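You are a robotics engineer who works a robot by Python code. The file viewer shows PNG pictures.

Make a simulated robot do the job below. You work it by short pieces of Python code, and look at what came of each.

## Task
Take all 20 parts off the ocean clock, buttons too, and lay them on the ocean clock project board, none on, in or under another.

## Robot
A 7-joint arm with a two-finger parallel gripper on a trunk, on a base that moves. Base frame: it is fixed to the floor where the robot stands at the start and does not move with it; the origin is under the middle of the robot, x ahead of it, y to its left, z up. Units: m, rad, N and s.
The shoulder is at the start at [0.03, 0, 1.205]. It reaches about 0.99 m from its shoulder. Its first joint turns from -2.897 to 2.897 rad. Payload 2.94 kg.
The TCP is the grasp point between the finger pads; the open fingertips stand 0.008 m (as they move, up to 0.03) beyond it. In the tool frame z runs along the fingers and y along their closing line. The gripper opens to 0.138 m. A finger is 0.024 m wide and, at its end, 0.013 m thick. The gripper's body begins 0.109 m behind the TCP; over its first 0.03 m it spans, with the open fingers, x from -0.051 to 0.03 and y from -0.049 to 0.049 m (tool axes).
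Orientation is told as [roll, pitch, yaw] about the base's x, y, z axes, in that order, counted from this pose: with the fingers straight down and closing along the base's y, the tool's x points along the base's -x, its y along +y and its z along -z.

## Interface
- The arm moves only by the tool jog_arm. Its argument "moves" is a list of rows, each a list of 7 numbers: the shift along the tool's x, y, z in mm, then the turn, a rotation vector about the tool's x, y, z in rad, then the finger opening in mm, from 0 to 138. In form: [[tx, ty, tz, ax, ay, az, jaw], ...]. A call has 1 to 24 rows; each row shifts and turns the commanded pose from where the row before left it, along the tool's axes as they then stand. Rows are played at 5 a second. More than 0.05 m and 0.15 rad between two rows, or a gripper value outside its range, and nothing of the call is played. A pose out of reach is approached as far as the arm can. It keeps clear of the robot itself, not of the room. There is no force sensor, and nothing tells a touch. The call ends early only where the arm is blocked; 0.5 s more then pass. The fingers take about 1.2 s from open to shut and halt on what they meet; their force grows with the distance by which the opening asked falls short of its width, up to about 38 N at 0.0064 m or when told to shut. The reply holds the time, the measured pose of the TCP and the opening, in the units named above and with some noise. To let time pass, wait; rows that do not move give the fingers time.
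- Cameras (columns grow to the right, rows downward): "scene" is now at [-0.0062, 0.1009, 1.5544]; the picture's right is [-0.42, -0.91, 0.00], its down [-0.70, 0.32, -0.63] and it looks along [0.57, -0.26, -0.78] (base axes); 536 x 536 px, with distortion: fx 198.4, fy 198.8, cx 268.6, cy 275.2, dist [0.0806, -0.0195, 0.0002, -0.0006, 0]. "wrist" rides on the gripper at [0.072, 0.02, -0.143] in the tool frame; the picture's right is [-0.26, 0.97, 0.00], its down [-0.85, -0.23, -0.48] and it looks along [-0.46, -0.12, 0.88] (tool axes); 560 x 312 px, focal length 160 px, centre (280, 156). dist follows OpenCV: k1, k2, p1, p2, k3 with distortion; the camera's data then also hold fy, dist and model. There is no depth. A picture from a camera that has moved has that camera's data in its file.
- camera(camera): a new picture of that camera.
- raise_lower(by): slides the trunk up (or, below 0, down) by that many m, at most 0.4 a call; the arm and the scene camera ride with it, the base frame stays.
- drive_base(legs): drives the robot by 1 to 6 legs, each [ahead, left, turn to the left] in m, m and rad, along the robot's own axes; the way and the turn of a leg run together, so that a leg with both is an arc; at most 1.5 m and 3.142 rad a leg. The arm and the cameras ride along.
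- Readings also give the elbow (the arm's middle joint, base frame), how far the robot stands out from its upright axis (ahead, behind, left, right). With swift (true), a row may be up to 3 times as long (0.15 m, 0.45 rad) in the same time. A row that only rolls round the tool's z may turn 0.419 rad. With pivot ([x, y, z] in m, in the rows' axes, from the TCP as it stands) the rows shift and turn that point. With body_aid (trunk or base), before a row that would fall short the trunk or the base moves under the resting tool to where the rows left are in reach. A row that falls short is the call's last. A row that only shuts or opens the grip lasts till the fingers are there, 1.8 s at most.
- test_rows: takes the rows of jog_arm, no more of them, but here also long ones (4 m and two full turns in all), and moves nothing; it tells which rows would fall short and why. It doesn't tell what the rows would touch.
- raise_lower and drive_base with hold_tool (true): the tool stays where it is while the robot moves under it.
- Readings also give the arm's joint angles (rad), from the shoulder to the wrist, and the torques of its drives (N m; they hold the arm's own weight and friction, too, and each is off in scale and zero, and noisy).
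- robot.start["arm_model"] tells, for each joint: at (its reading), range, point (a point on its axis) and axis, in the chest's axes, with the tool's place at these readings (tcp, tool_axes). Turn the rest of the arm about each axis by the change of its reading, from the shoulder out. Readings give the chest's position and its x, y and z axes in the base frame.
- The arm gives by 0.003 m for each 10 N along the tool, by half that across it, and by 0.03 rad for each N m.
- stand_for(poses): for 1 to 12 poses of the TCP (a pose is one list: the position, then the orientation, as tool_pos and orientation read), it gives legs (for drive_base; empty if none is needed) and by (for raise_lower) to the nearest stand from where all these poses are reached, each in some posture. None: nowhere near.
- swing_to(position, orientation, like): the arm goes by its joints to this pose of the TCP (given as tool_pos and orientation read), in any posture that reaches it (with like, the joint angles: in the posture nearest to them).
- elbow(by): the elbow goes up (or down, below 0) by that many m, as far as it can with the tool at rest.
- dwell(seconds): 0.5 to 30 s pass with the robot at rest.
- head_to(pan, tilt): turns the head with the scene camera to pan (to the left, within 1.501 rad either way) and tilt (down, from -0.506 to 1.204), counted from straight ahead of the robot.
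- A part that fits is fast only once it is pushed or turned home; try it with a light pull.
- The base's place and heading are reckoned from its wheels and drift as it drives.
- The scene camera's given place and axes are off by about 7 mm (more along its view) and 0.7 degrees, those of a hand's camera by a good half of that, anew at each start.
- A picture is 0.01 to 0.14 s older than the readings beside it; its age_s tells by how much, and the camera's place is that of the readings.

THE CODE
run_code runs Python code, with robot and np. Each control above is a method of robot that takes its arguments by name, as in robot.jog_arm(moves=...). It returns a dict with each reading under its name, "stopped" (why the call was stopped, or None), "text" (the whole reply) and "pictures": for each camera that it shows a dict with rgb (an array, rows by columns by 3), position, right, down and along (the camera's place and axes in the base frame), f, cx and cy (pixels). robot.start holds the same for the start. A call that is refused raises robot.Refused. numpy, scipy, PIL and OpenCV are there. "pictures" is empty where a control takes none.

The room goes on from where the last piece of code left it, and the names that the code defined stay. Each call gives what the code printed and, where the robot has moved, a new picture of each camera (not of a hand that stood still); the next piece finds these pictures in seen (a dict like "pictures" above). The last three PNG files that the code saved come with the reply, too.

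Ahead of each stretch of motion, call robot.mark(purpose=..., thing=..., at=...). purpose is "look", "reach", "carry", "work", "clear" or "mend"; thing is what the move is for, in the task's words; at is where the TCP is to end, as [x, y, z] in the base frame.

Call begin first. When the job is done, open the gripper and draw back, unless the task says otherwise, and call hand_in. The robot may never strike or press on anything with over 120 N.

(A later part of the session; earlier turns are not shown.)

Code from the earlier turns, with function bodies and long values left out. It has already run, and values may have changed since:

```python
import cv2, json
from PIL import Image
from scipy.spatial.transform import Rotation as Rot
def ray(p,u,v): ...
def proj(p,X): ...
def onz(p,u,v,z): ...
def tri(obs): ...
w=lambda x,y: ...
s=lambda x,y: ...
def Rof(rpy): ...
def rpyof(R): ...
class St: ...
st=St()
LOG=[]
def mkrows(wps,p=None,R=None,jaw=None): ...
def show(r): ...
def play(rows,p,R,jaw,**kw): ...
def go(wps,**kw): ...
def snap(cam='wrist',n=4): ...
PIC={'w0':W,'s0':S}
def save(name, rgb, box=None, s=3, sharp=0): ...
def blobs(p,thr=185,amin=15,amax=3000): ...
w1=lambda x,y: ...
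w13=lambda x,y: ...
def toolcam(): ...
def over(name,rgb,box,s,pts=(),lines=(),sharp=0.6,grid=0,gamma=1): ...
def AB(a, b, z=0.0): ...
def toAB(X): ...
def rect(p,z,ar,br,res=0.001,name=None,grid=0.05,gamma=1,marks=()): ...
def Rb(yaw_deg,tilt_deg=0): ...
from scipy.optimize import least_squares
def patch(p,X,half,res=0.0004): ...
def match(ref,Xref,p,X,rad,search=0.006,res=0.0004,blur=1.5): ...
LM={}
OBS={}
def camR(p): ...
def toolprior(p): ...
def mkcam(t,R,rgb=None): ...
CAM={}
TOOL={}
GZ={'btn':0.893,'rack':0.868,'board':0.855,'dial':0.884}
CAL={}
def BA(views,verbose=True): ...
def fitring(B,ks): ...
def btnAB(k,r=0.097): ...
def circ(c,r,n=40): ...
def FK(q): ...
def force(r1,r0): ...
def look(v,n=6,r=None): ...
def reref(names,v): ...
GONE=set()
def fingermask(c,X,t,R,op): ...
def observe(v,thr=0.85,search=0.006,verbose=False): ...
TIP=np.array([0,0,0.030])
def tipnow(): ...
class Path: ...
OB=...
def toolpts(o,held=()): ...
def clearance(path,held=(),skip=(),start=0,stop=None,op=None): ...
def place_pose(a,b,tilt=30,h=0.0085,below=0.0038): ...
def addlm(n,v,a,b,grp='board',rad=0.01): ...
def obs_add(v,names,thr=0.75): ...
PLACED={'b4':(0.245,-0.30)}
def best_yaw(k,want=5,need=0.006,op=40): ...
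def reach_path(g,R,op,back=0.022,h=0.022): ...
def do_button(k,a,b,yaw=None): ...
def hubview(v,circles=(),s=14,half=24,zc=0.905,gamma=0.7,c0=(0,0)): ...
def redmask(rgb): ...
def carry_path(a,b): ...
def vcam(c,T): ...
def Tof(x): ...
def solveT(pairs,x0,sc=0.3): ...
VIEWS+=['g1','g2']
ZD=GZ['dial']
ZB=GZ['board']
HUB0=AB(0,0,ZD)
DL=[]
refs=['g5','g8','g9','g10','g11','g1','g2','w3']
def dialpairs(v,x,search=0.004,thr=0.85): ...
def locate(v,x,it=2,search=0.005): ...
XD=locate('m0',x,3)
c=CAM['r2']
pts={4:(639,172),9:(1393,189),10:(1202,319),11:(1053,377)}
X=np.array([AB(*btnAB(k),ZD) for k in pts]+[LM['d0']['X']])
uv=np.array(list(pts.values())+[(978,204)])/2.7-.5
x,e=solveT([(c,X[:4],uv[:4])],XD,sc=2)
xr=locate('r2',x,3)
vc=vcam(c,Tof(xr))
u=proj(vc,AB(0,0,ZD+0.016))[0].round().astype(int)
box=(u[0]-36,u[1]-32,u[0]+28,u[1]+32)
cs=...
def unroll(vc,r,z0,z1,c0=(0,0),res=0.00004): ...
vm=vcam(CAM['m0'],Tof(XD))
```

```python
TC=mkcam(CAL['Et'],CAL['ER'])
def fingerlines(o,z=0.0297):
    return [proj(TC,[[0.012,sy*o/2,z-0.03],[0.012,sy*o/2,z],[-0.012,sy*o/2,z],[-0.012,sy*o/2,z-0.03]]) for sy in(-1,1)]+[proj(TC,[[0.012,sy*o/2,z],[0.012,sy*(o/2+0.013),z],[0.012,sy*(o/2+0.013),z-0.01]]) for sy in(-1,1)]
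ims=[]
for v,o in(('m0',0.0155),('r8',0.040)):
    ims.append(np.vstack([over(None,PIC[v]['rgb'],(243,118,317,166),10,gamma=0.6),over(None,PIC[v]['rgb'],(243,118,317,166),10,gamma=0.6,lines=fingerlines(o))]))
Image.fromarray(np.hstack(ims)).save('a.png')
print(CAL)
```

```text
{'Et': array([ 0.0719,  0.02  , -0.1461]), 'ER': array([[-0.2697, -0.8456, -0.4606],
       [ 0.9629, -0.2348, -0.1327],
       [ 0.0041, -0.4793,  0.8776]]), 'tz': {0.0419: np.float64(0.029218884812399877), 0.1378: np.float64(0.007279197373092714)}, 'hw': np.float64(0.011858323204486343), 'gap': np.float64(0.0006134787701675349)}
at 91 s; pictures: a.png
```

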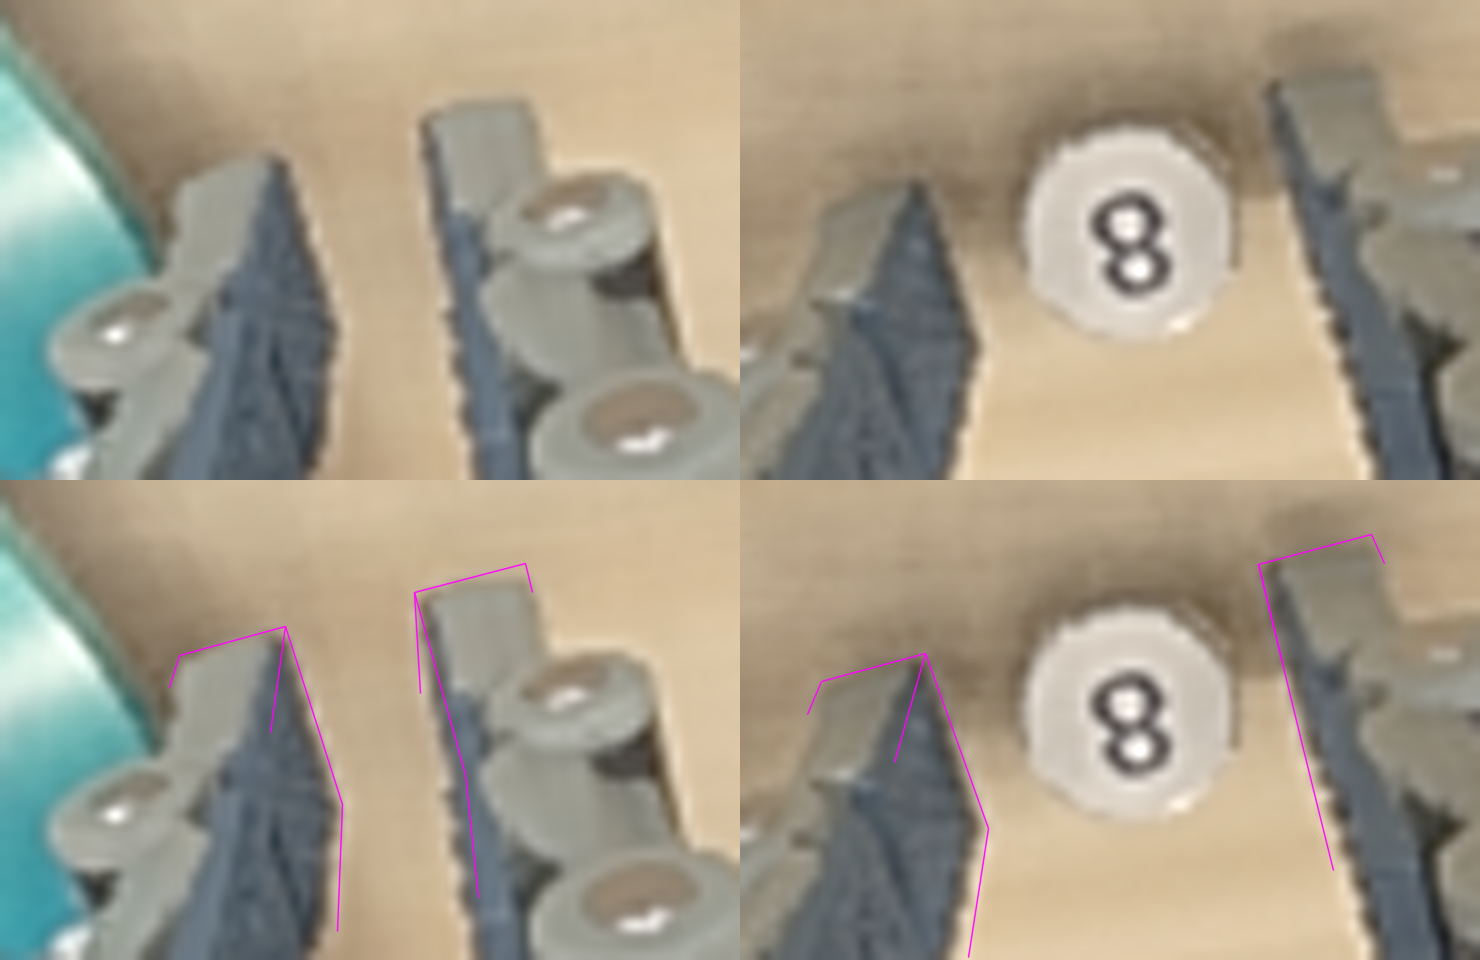

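```python
def dpt(a,b,h,x=None):
    T=Tof(XD if x is None else x); return T[0]@AB(a,b,ZD+h)+T[1]
def dR(yaw,x=None): return Tof(XD if x is None else x)[0]@Rb(yaw)
ON={'dial':(0,0,0,0,0.12,0),'hub':(0,0,0,0,0.0065,0.0312),'second':(0,0,0,-0.078,0.002,0.027),'minute':(0,0,0.073,0,0.006,0.0195),'hour':(0,0,0,-0.046,0.007,0.0135),'nut':(0,0,0,0,0.0123,0.0085)}
for k in(12,2,3): ON['b%d'%k]=(*btnAB(k),*btnAB(k),0.013,0.01)
def setOB():
    for n in('dial','hub','second','minute','hour','nut','b12','b2','b3'): OB.pop(n,None)
    for n,(a0,b0,a1,b1,rr,h) in ON.items():
        p0=dpt(a0,b0,h); p1=dpt(a1,b1,h); OB[n]=(*toAB(p0),*toAB(p1),rr,max(p0[2],p1[2]))
OB.pop('p2'); PLACED.pop('b2'); GONE|={n for n in LM if n[0] in 'bd'}
for i,(a,b) in enumerate([(1,1),(1,-1),(-1,1),(-1,-1)]): OB['post%d'%i]=(a*0.056,b*0.056,a*0.056,b*0.056,0.0115,ZB+0.021)
OB['cradle']=(0,0,0,0,0.042,ZB+0.01)
setOB()
g=dpt(0,0,0.031+0.007)
p=Path().arc(g,dR(90),28,c0=(0,0,0.085),c1=(0,0,0.05),rs=(0.15,0.95),jaw_at=0.3)
print(p.test(),len(p.rows()),clearance(p,start=1),clearance(p))
robot.mark(purpose='reach',thing='second hand',at=list(dpt(0,0,0.0245+0.03)))
r=p.run(); c=look('h1',8); XD=locate('h1',XD); setOB()
def intool(v,X): t,R=TOOL[v]; return R.T@(X-t)
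print('cap top in tool',intool('h1',dpt(0,0,0.031))*1000)
def stackview(v,x=None,cs=((0.0065,0.031),(0.0123,0.0085)),box=(235,95,325,185),s=9):
    vc=vcam(CAM[v],Tof(XD if x is None else x))
    return over(None,vc['rgb'],box,s,gamma=0.65,lines=[proj(vc,circ(AB(0,0,ZD+z),r)) for r,z in cs])
Image.fromarray(stackview('h1')).save('a.png')
```

```text
every row is in reach 17 (0.0101, 'hub', 17) (0.0068, 'dial', 1)
t 94.7 pos [0.6908, -0.0925, 0.9602] rpy [0.0, -0.024, 1.28] open 0.0283 stopped None | err mm [-1.5  0.6  0.9]
h1 n 10 res 0.06 hub ab [ 0.1234 -0.1462] z 0.8952 rot deg [ 4.06 -2.02 -1.12]
cap top in tool [ 1.3853 -1.4199 33.899 ]
at 95 s; pictures: scene, wrist, a.png
```

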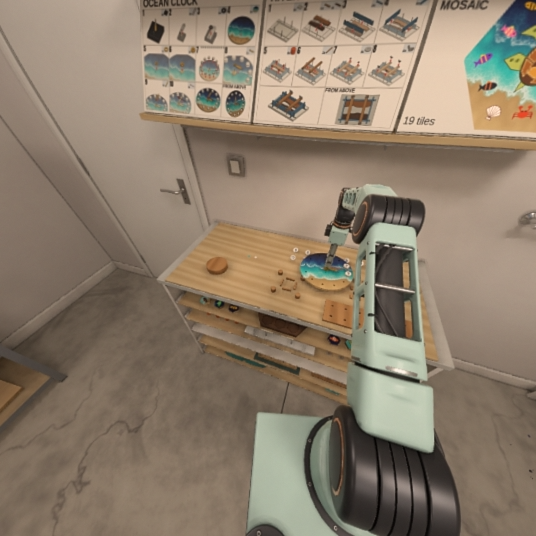

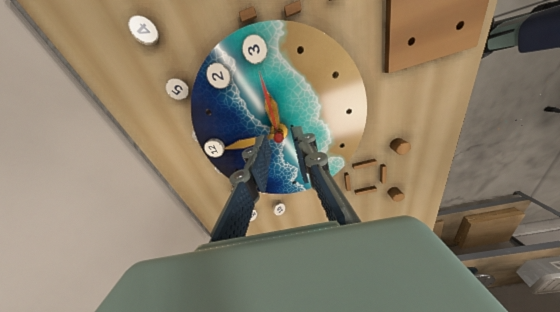

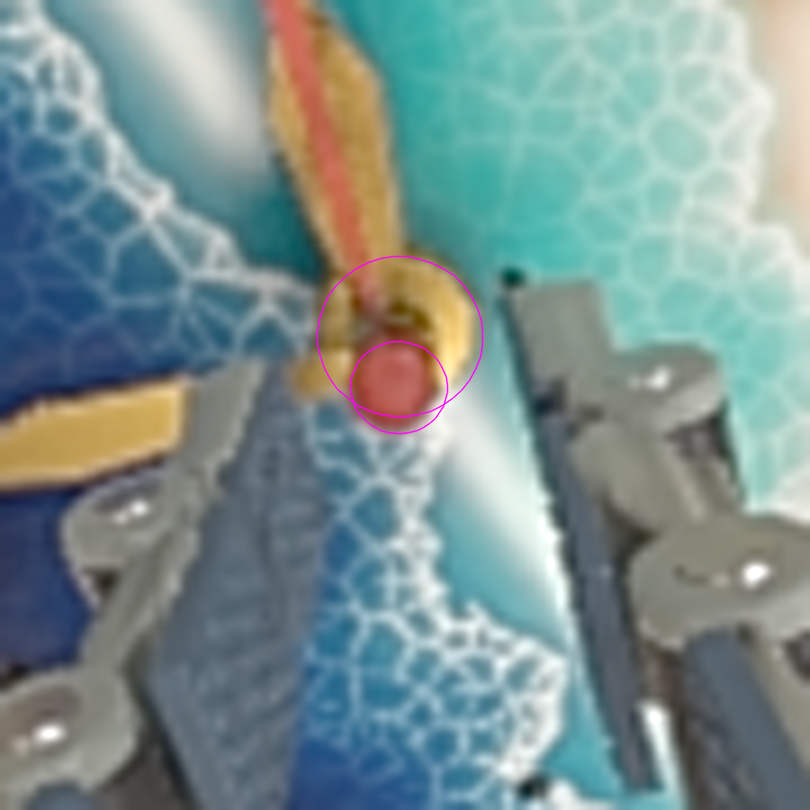

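```python
def holecentre(c,X,rad=0.0065,res=0.0002):
    X=np.array(X,float)
    for it in range(3):
        h=int(rad/res); T_,ok=patch(c,X,h,res)
        if not ok: return None
        g=T_.max(2); yy,xx=np.mgrid[-h:h+1,-h:h+1]*res; rr=np.hypot(xx,yy)
        bg=np.median(g[(rr>0.0048)&(rr<rad)]); lo=np.percentile(g[rr<0.004],8)
        if bg-lo<35: return None
        w=np.clip((bg-g)/(bg-lo)*2.5-0.75,0,1)*(rr<rad-0.0008)
        if w.sum()<50: return None
        X=X+[(w*yy).sum()/w.sum(),(w*xx).sum()/w.sum(),0]
    return X
HO={}
for k in (4,5,6,7,8,9,10,11,1):
    L=[]
    for v in ['g5','g6','g7','g8','g9','g10','g11','g1','g2']:
        order=[4,5,6,7,8,9,10,11,1,2]
        if order.index(int(v[1:]))<=order.index(k): continue
        X=AB(*btnAB(k),ZD)
        if fingermask(CAM[v],X,*TOOL[v],PIC[v]['tool'][2]): continue
        Y=holecentre(CAM[v],X)
        if Y is not None: L.append(toAB(Y)-btnAB(k))
    if L: print(k,len(L),np.round(np.median(L,0)*1000,2),np.round(np.std(L,0)*1000,2))
_dp=dialpairs
def dialpairs(v,x,search=0.004,thr=0.85):
    c,Xs,uv=_dp(v,x,search,thr); Xs=list(Xs); uv=list(uv); T=Tof(x); cv_=vcam(c,T)
    vis=lambda X:not fingermask(c,T[0]@X+T[1],*TOOL[v],PIC[v]['tool'][2])
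    for k in range(1,13):
        if 'b%d'%k in ON:
            L=LM['b%d'%k]
            if not vis(L['X']): continue
            m=match(CAM['g10' if k!=12 else 'g5'],L['X'],cv_,L['X'],0.011,search)
            if m and m[1]>0.8: Xs.append(L['X']); uv.append(m[0])
        else:
            X=AB(*btnAB(k),ZD)
            if not vis(X): continue
            Y=holecentre(cv_,X)
            if Y is not None and np.linalg.norm(Y-X)<search: Xs.append(X); uv.append(proj(cv_,Y)[0])
    return c,np.array(Xs),np.array(uv)
def refine(v,verbose=True):
    "camera pose from the readings and the board's fixed marks"
    o=observe(v); t0,Rr=toolprior(PIC[v]); ns=list(o)
    def f(x):
        R=Rot.from_rotvec(x[3:]).as_matrix()@Rr; c=mkcam(t0+x[:3]+R@CAL['Et'],R@CAL['ER']); r=[x[:3]/0.0005,x[3:]/0.0015]
        if ns: e=((proj(c,[LM[n]['X'] for n in ns])-np.array([o[n] for n in ns]))/0.3).ravel(); r.append(np.sign(e)*np.sqrt(4*np.log1p(e*e/4)))
        return np.concatenate(r)
    x=least_squares(f,np.zeros(6),x_scale=1e-3).x; R=Rot.from_rotvec(x[3:]).as_matrix()@Rr
    TOOL[v]=(t0+x[:3],R); CAM[v]=mkcam(t0+x[:3]+R@CAL['Et'],R@CAL['ER'],PIC[v]['rgb'])
    if verbose: print(v,'marks',ns,x*1000)
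refine('m0'); refine('h1')
x0=np.r_[XD[:2],0.0007,np.radians([1.3,-0.5,-1.2])]
xa=locate('m0',x0); xb=locate('h1',x0,3)
def locate2(vs,x,it=2):
    for i in range(it):
        prs=[dialpairs(v,x,0.004 if i==0 else 0.003) for v in vs]; x,e=solveT(prs,x)
    print(vs,'n',[len(p[1]) for p in prs],'res',round(e,2),'hub ab',toAB(HUB0+x[:3]),'z',round(ZD+x[2],4),'rot deg',np.degrees(x[3:]).round(2)); return x
XD=locate2(['m0','h1'],xa); setOB()
print('cap top in tool',intool('h1',dpt(0,0,0.031))*1000, intool('h1',dpt(0,0,0.031,xb))*1000)
Image.fromarray(np.hstack([stackview('h1'),stackview('h1',xb)])).save('a.png')
```

```text
4 5 [ 0.77 -0.14] [1.74 1.05]
5 5 [ 0.78 -0.07] [0.25 0.31]
6 3 [ 0.64 -0.03] [0.11 0.41]
7 2 [ 0.47 -0.09] [0.04 0.06]
8 3 [0.7  0.25] [0.35 0.22]
9 3 [1.19 0.15] [0.44 0.06]
10 2 [ 1.02 -0.01] [0.18 0.05]
m0 marks ['white', 'teal', 'navy', 'wh2', 'wh3'] [ 0.2244  0.2879  0.8697 -0.346  -0.2308  0.0817]
h1 marks ['h00', 'h01'] [ 0.0717 -0.4202 -0.1986 -0.3562 -0.4679  0.8028]
m0 n 26 res 0.17 hub ab [ 0.1237 -0.1464] z 0.8914 rot deg [ 0.9  -0.61 -1.35]
h1 n 17 res 0.21 hub ab [ 0.1239 -0.1464] z 0.8901 rot deg [ 0.08 -0.52 -1.27]
['m0', 'h1'] n [26, 16] res 0.2 hub ab [ 0.1238 -0.1464] z 0.8912 rot deg [ 0.83 -0.54 -1.26]
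cap top in tool [-0.6516 -1.8844 37.6655] [-1.0231 -1.939  38.7877]
at 95 s; pictures: a.png
```

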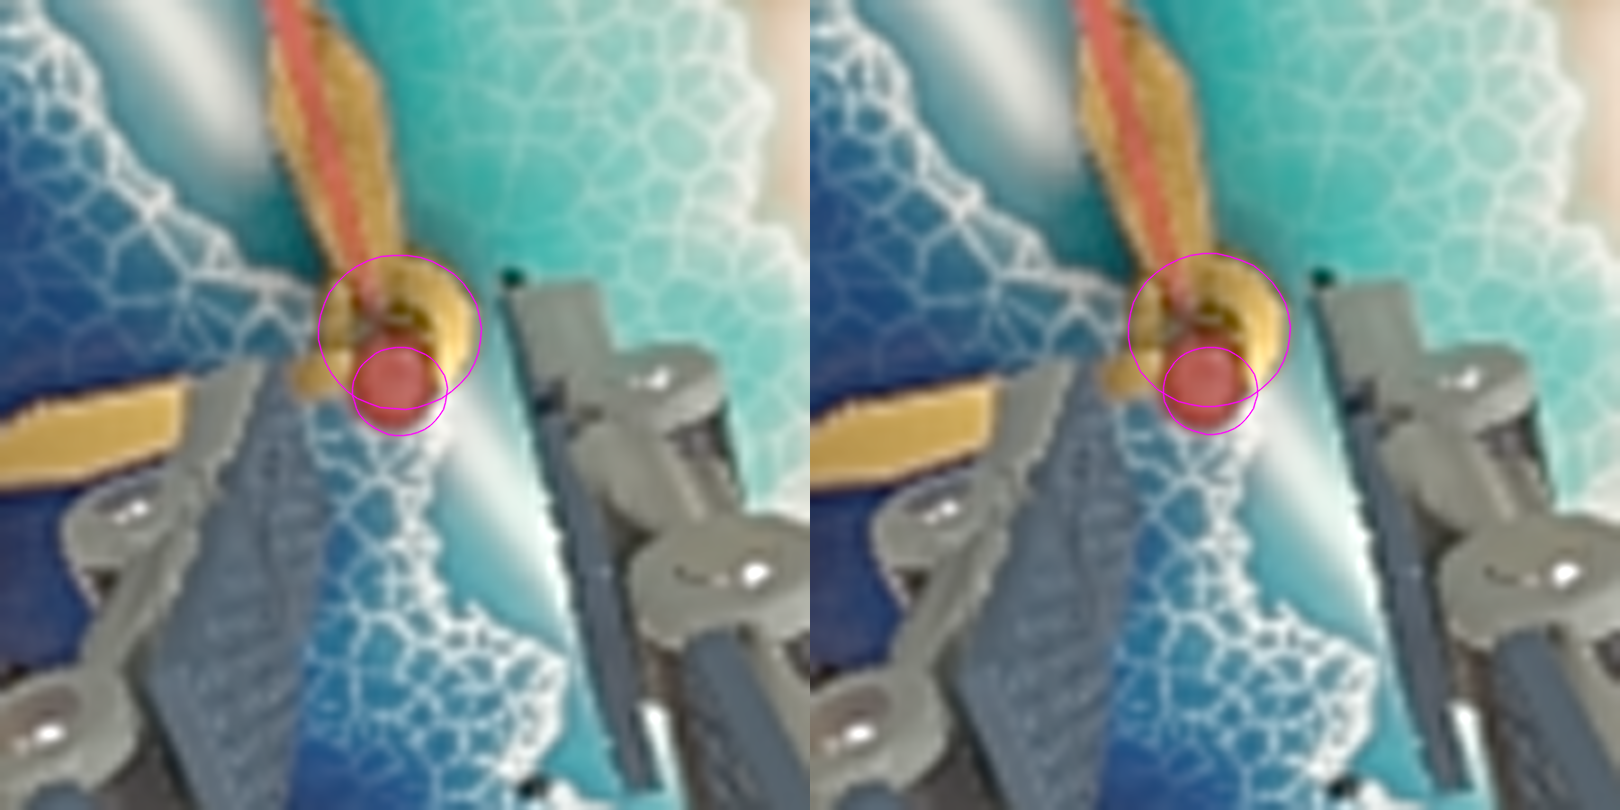

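```python
C0=AB(0.0006,0)[:2]; HUB0=AB(0,0,ZD)
XD=locate2(['m0','h1'],XD); setOB()
def servo_target(v,X,Rdes,ztool,x=0.,y=0.):
    "commanded tip place that brings point X to (x,y,ztool) of the tool, allowing for the error seen in picture v"
    t,R=TOOL[v]; want=X-Rdes@np.array([x,y,ztool]); off=(st.p-t); return want+Rdes@TIP, off
g,off=servo_target('h1',dpt(0,0,0.031),dR(90),0.0227); print(off*1000)
p=Path().line(g+off*0.5,dR(90),step=0.006)
r=p.run(); c=look('h2',8); refine('h2'); xb=locate('h2',XD)
print('cap top in tool',intool('h2',dpt(0,0,0.031))*1000, intool('h2',dpt(0,0,0.031,xb))*1000)
Image.fromarray(np.hstack([stackview('h2'),stackview('h2',xb,cs=())])).save('a.png')
```

```text
['m0', 'h1'] n [26, 17] res 0.14 hub ab [ 0.1237 -0.1464] z 0.8912 rot deg [ 0.84 -0.54 -1.25]
[ 1.4532  0.645  -0.5506]
t 95.6 pos [0.6933, -0.094, 0.9456] rpy [-0.003, -0.017, 1.28] open 0.0283 stopped None | err mm [-0.7 -1.   1. ]
h2 marks ['h01'] [ 0.095  -0.1705 -0.1144 -0.114  -0.2597  0.2924]
h2 n 16 res 0.16 hub ab [ 0.1241 -0.1466] z 0.8913 rot deg [ 0.68 -0.32 -1.25]
cap top in tool [-0.8561  0.3472 23.3583] [-0.8622 -0.1854 23.257 ]
at 96 s; pictures: scene, wrist, a.png
```

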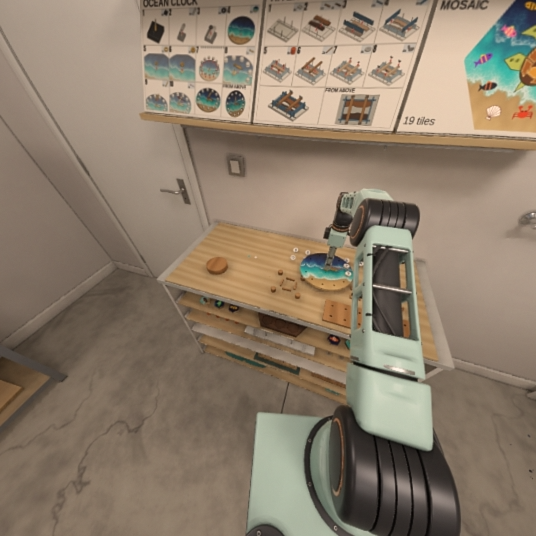

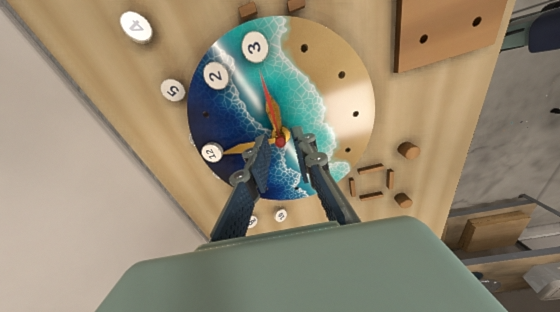

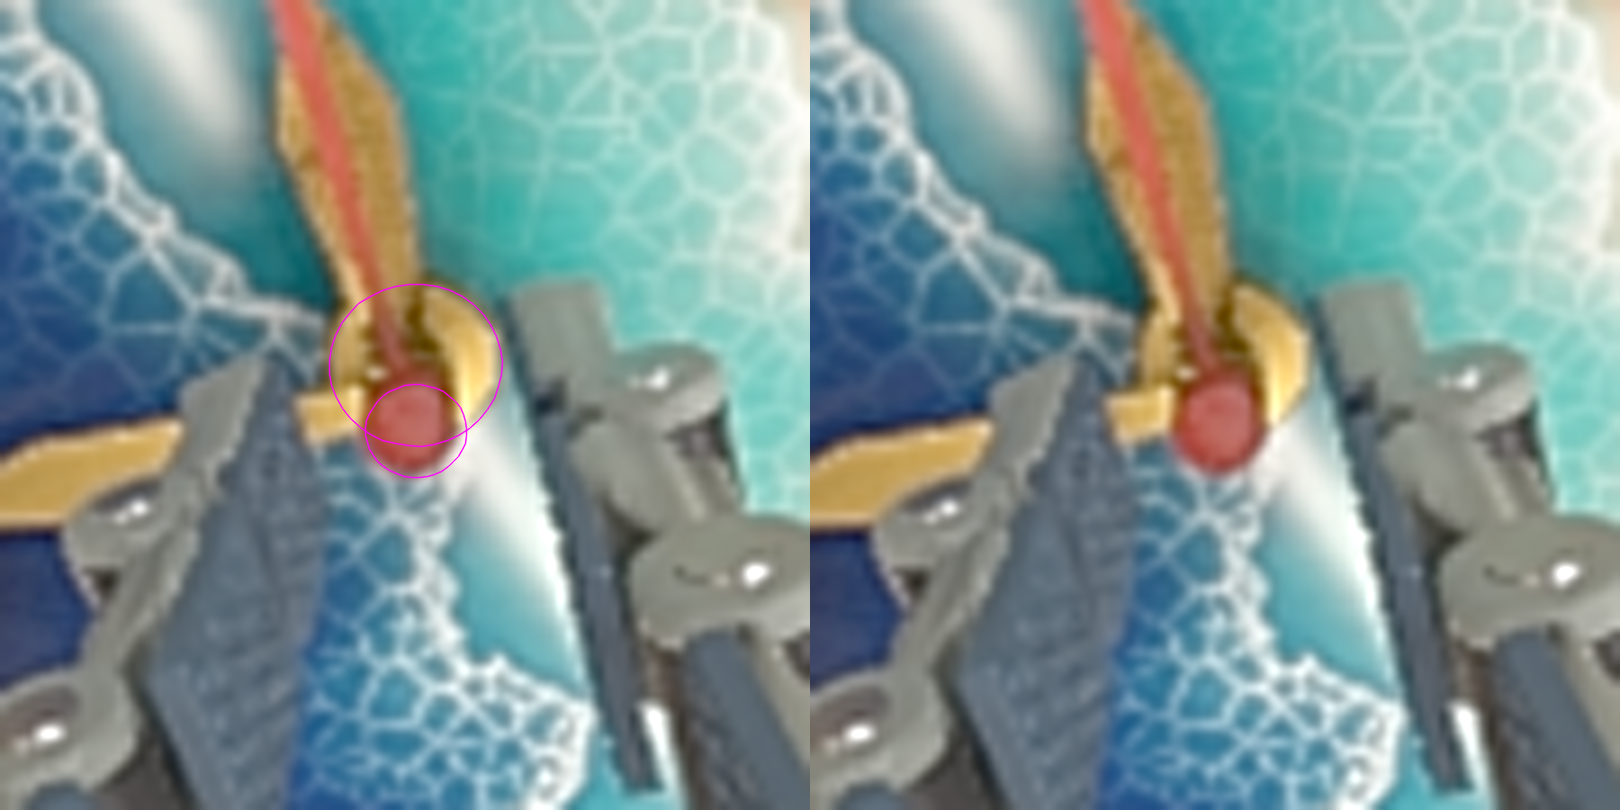

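```python
XD=xb
robot.mark(purpose='work',thing='second hand',at=list(st.p+[0,0,0.007]))
r0=Path().grip(3).run()
up=-st.R[:,2]
r1=Path().line(d=up*0.007,step=0.0025).run(); print(force(r1,r0))
c=look('h3',8); refine('h3'); xb=locate('h3',XD)
print('seat of cap top in tool',intool('h3',dpt(0,0,0.031,xb))*1000)
Image.fromarray(np.hstack([stackview('h3',xb),stackview('h3',xb,cs=())])).save('a.png')
```

```text
t 96.4 pos [0.6933, -0.0939, 0.9453] rpy [-0.003, -0.017, 1.28] open 0.0133 stopped None | err mm [-0.7 -0.9  0.7]
t 97.3 pos [0.6939, -0.0936, 0.9514] rpy [-0.003, -0.017, 1.28] open 0.0133 stopped None | err mm [-0.1 -0.5 -0.2]
[-0.7767  0.3504  1.2595]
h3 marks ['h00', 'h01'] [-0.4816 -0.4803  0.1528 -0.3694  0.5514  0.9034]
h3 n 16 res 0.21 hub ab [ 0.1234 -0.1463] z 0.8913 rot deg [ 0.82 -0.55 -1.19]
seat of cap top in tool [-0.5915  0.4952 29.4375]
at 97 s; pictures: scene, wrist, a.png
```

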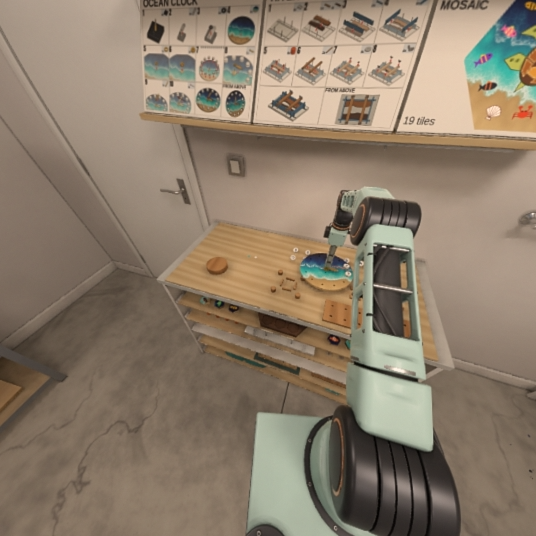

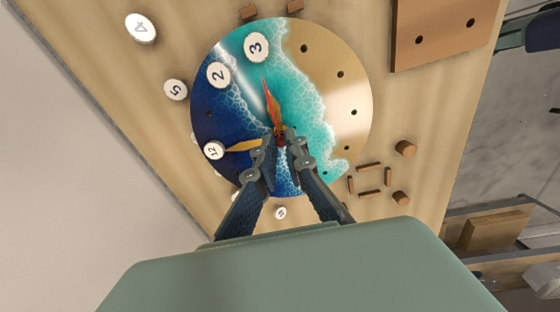

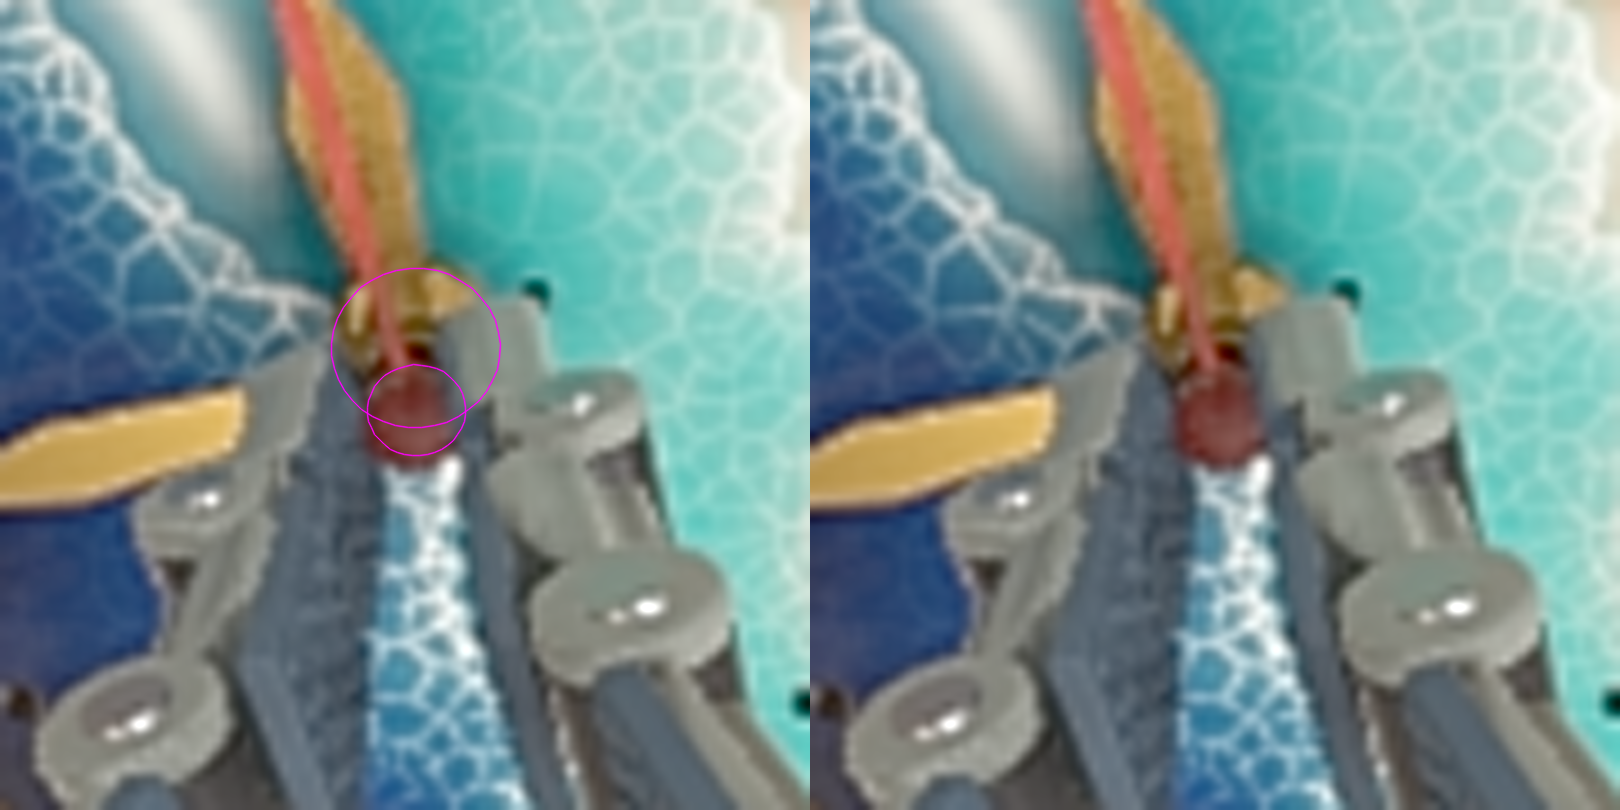

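```python
XD=locate2(['h2','h3'],XD); ON.pop('second'); ON['hub']=(0,0,0,0,0.0065,0.029); setOB()
HELD=[[0,0,0.036],[0.078,0,0.03],[0.04,0,0.03]]
q=AB(-0.05,0.208,ZB+0.0013); R=Rb(0)
p=Path().line(d=up*0.012,step=0.007).arc(q+[0,0,0.016],R,c0=(0,0,0.04),c1=(0,0,0.09),rs=(0.1,0.92)).line(q+[0,0,0.005],step=0.007)
print(p.test(),len(p.rows()),clearance(p,HELD,start=1,op=0.013))
robot.mark(purpose='carry',thing='second hand',at=list(q-R@TIP))
r0=p.run(); c=look('h4'); refine('h4')
print('tip z over board',(TOOL['h4'][0]+TOOL['h4'][1]@[0,0,0.0287])[2]-ZB)
r1=Path().line(q,step=0.003).run(); print(force(r1,r0)); c=look('h5'); refine('h5')
print('tip z over board',(TOOL['h5'][0]+TOOL['h5'][1]@[0,0,0.0287])[2]-ZB)
Image.fromarray(np.hstack([over(None,PIC[v]['rgb'],(235,60,325,185),7,gamma=0.7) for v in('h4','h5')])).save('a.png')
```

```text
['h2', 'h3'] n [16, 16] res 0.19 hub ab [ 0.1238 -0.1464] z 0.8913 rot deg [ 0.87 -0.35 -1.21]
every row is in reach 21 (0.0029, 'hub', 2)
t 101.9 pos [0.6215, 0.2946, 0.8985] rpy [0.004, -0.004, -0.269] open 0.0133 stopped None | err mm [ 0.1 -0.9  0.7]
h4 marks ['wh3'] [-0.1694 -0.0174  0.034  -0.2029  0.0654 -0.9779]
tip z over board 0.007949537719221467
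t 102.5 pos [0.6196, 0.2957, 0.8925] rpy [0.004, -0.002, -0.269] open 0.0133 stopped None | err mm [-1.8  0.2 -0.3]
[-0.1619 -0.1397  0.0395]
h5 marks ['wh3'] [ 0.1614 -0.0292  0.1444 -0.8467 -0.008   0.945 ]
tip z over board 0.00296694485169835
at 103 s; pictures: scene, wrist, a.png
```

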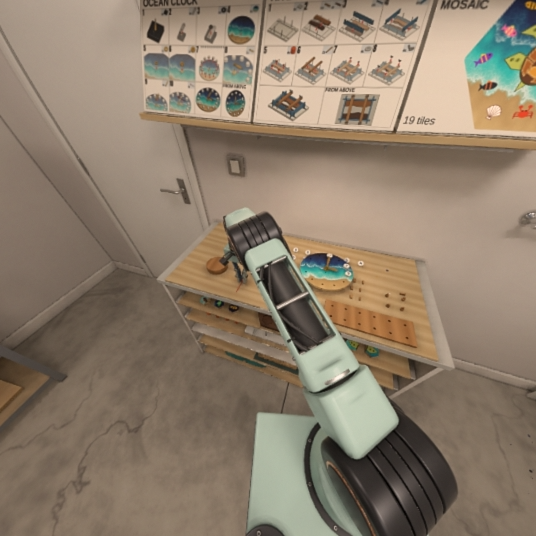

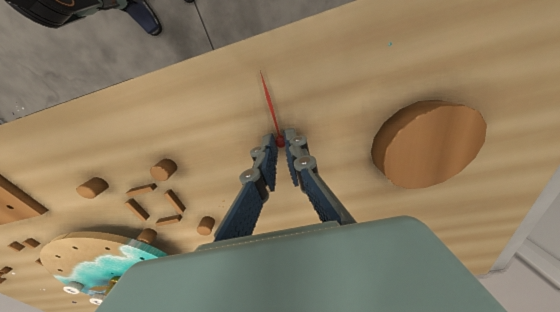

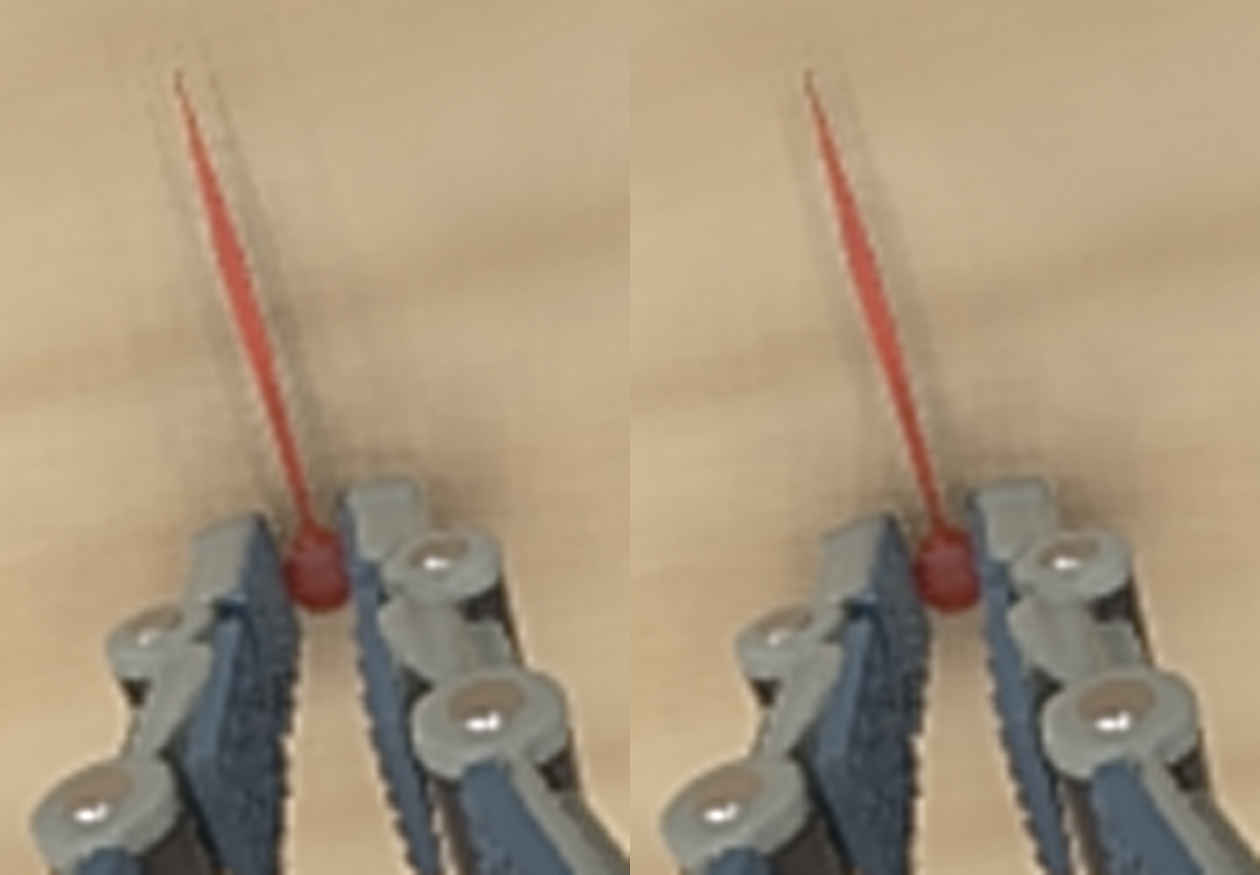

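```python
robot.mark(purpose='clear',thing='second hand',at=list(st.p+[0,0,0.02]))
r=Path().grip(26).run(); look('h6',3)
OB['psec']=(-0.05,0.208,-0.128,0.208,0.0065,ZB+0.009)
g=dpt(0,0,0.028)
p=Path().arc(g+[0,0,0.008],dR(0),26,c0=(0,0,0.11),c1=(0,0,0.05),rs=(0.1,0.9)).line(g,step=0.008)
print(p.test(),len(p.rows()),clearance(p,start=1))
robot.mark(purpose='reach',thing='minute hand',at=list(dpt(0,0,0.018+0.029)))
r=p.run(); c=look('h7',8); refine('h7'); xb=locate('h7',XD)
print('hub top in tool',intool('h7',dpt(0,0,0.0235))*1000, intool('h7',dpt(0,0,0.0235,xb))*1000)
cs=((0.0063,0.0235),(0.0123,0.0085))
Image.fromarray(np.hstack([stackview('h7',xb,cs=cs),stackview('h7',xb,cs=())])).save('a.png')
over('b.png',PIC['h6']['rgb'],(235,60,325,185),5,gamma=0.7);
```

```text
t 103.1 pos [0.6195, 0.2957, 0.8926] rpy [0.001, 0.005, -0.268] open 0.026 stopped None | err mm [-1.9  0.2 -0.2]
every row is in reach 17 (0.0065, 'hub', 17)
t 107.0 pos [0.6928, -0.0953, 0.9495] rpy [0.012, -0.002, -0.293] open 0.026 stopped None | err mm [-0.8 -1.9  0.2]
h7 marks ['h31', 'h41', 'wh2', 'wh3', 'wh4'] [-0.3327  0.2696  0.5647  0.9472  0.2736  0.425 ]
h7 n 27 res 0.07 hub ab [ 0.1232 -0.1462] z 0.8906 rot deg [ 0.82 -0.12 -1.34]
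hub top in tool [-1.0375  2.0491 35.5463] [-0.5322  2.2502 36.2368]
at 107 s; pictures: scene, wrist, a.png, b.png
```

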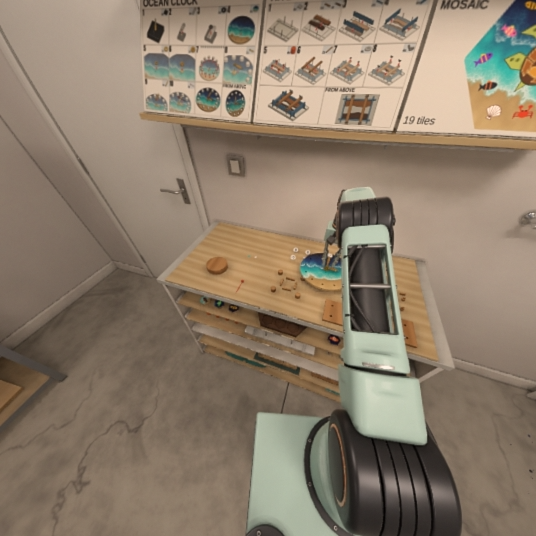

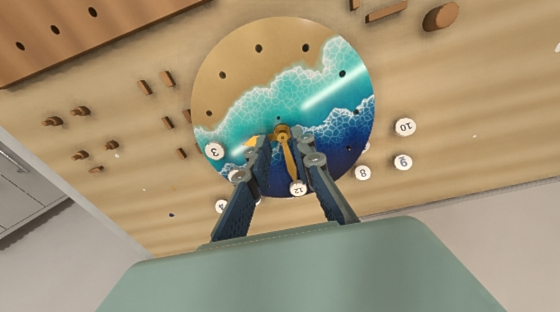

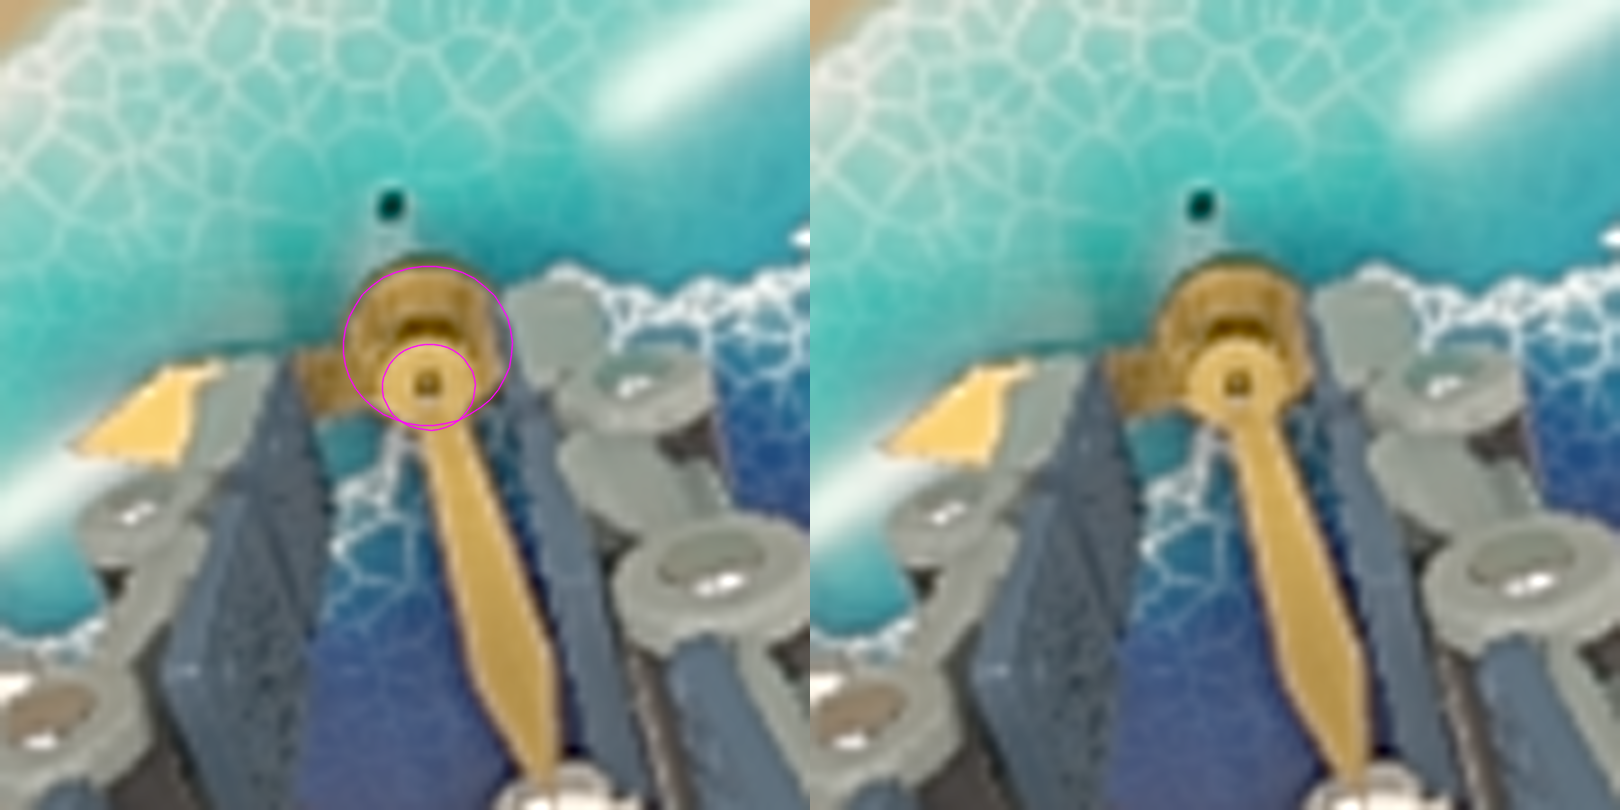

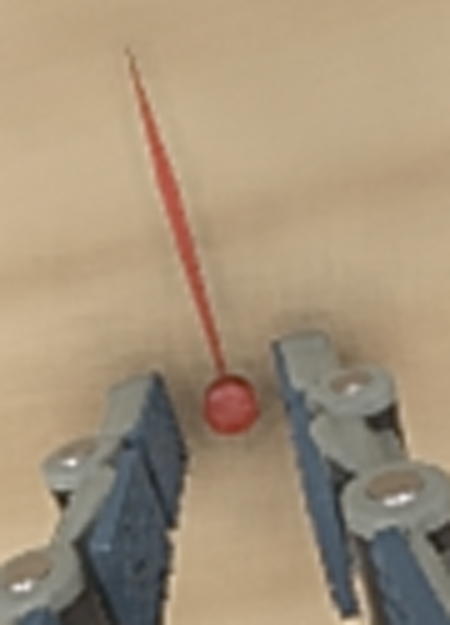

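```python
XD=locate2(['h3','h7'],XD); setOB()
g,off=servo_target('h7',(dpt(0,0,0.0228)+dpt(0,0,0.0228,xb))/2,dR(0),0.0240); print(off*1000)
r=Path().line(g+off*np.array([0.5,0.5,0]),dR(0),step=0.006).run(); c=look('h8',8); refine('h8'); xb=locate('h8',XD)
print('hub top in tool',intool('h8',dpt(0,0,0.0228))*1000, intool('h8',dpt(0,0,0.0228,xb))*1000)
cs=((0.007,0.0228),(0.0123,0.0085))
Image.fromarray(np.hstack([stackview('h8',xb,cs=cs),stackview('h8',xb,cs=())])).save('a.png')
```

```text
['h3', 'h7'] n [16, 27] res 0.12 hub ab [ 0.1233 -0.1462] z 0.8908 rot deg [ 0.67 -0.54 -1.27]
[ 1.572   1.5873 -1.0176]
t 107.8 pos [0.6926, -0.094, 0.9374] rpy [0.012, 0.0, -0.293] open 0.026 stopped None | err mm [-1.3 -2.  -0.1]
h8 marks ['h31', 'wh2', 'wh3', 'wh4'] [-0.2592  0.4406 -0.0508  1.0183 -0.458  -0.3931]
h8 n 25 res 0.06 hub ab [ 0.1232 -0.1463] z 0.8908 rot deg [ 0.74 -0.17 -1.33]
hub top in tool [-1.0744  0.4471 24.1914] [-1.1705  0.4091 24.2096]
at 108 s; pictures: scene, wrist, a.png
```

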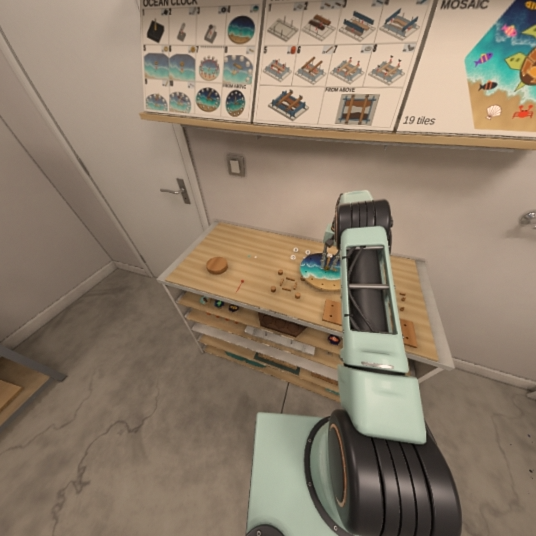

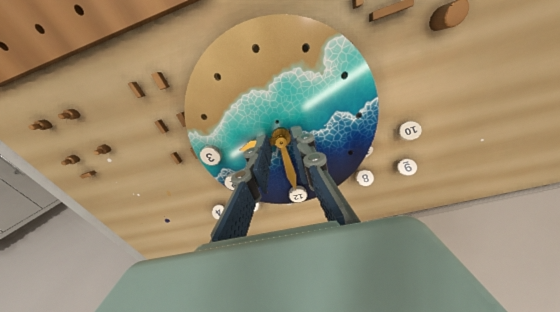

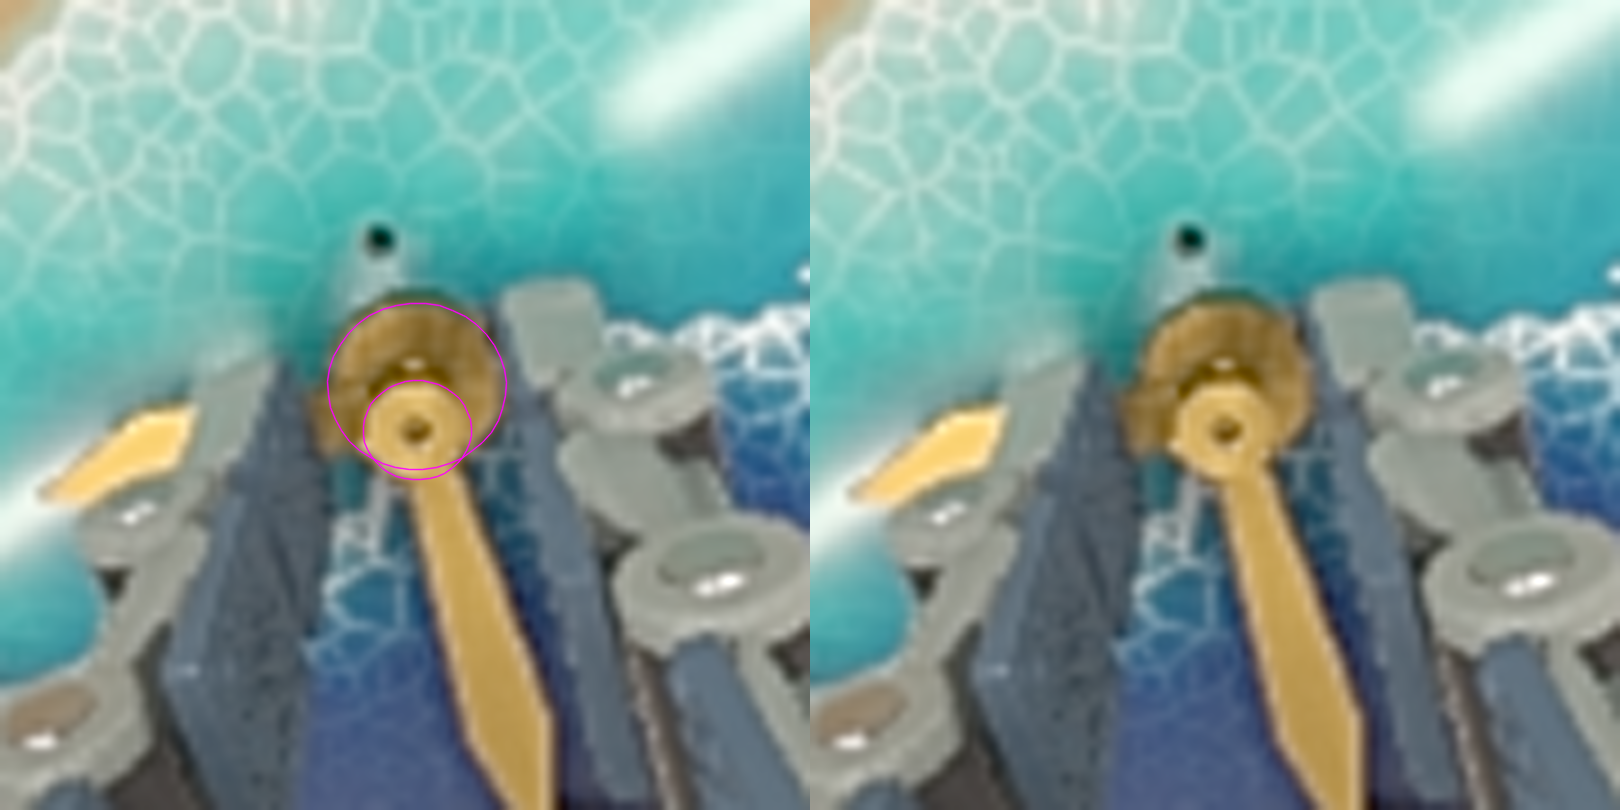

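```python
XD=xb
robot.mark(purpose='work',thing='minute hand',at=list(st.p+[0,0,0.008]))
r0=Path().grip(3).run()
up=-st.R[:,2]
r1=Path().line(d=up*0.008,step=0.0027).run(); print(force(r1,r0))
c=look('h9',8); refine('h9'); xb=locate('h9',XD)
print('seat of hub top in tool',intool('h9',dpt(0,0,0.0228,xb))*1000)
Image.fromarray(np.hstack([stackview('h9',xb,cs=cs,box=(225,105,315,195)),stackview('h8',xb,cs=(),box=(225,105,315,195))])).save('a.png')
```

```text
t 108.6 pos [0.6922, -0.0939, 0.9375] rpy [0.017, -0.008, -0.293] open 0.0132 stopped None | err mm [-1.7 -1.9 -0. ]
t 109.5 pos [0.6927, -0.0924, 0.9452] rpy [0.018, -0.01, -0.293] open 0.0132 stopped None | err mm [-1.1 -0.3 -0.3]
[-1.7334  0.5423  0.9535]
h9 marks ['h31', 'wh2', 'wh3', 'wh4'] [-0.1175 -0.436   0.7089 -0.6752  0.4216 -0.4202]
h9 n 27 res 0.06 hub ab [ 0.1237 -0.146 ] z 0.8908 rot deg [ 0.84 -0.16 -1.54]
seat of hub top in tool [-1.0021  0.0938 32.6269]
at 110 s; pictures: scene, wrist, a.png
```

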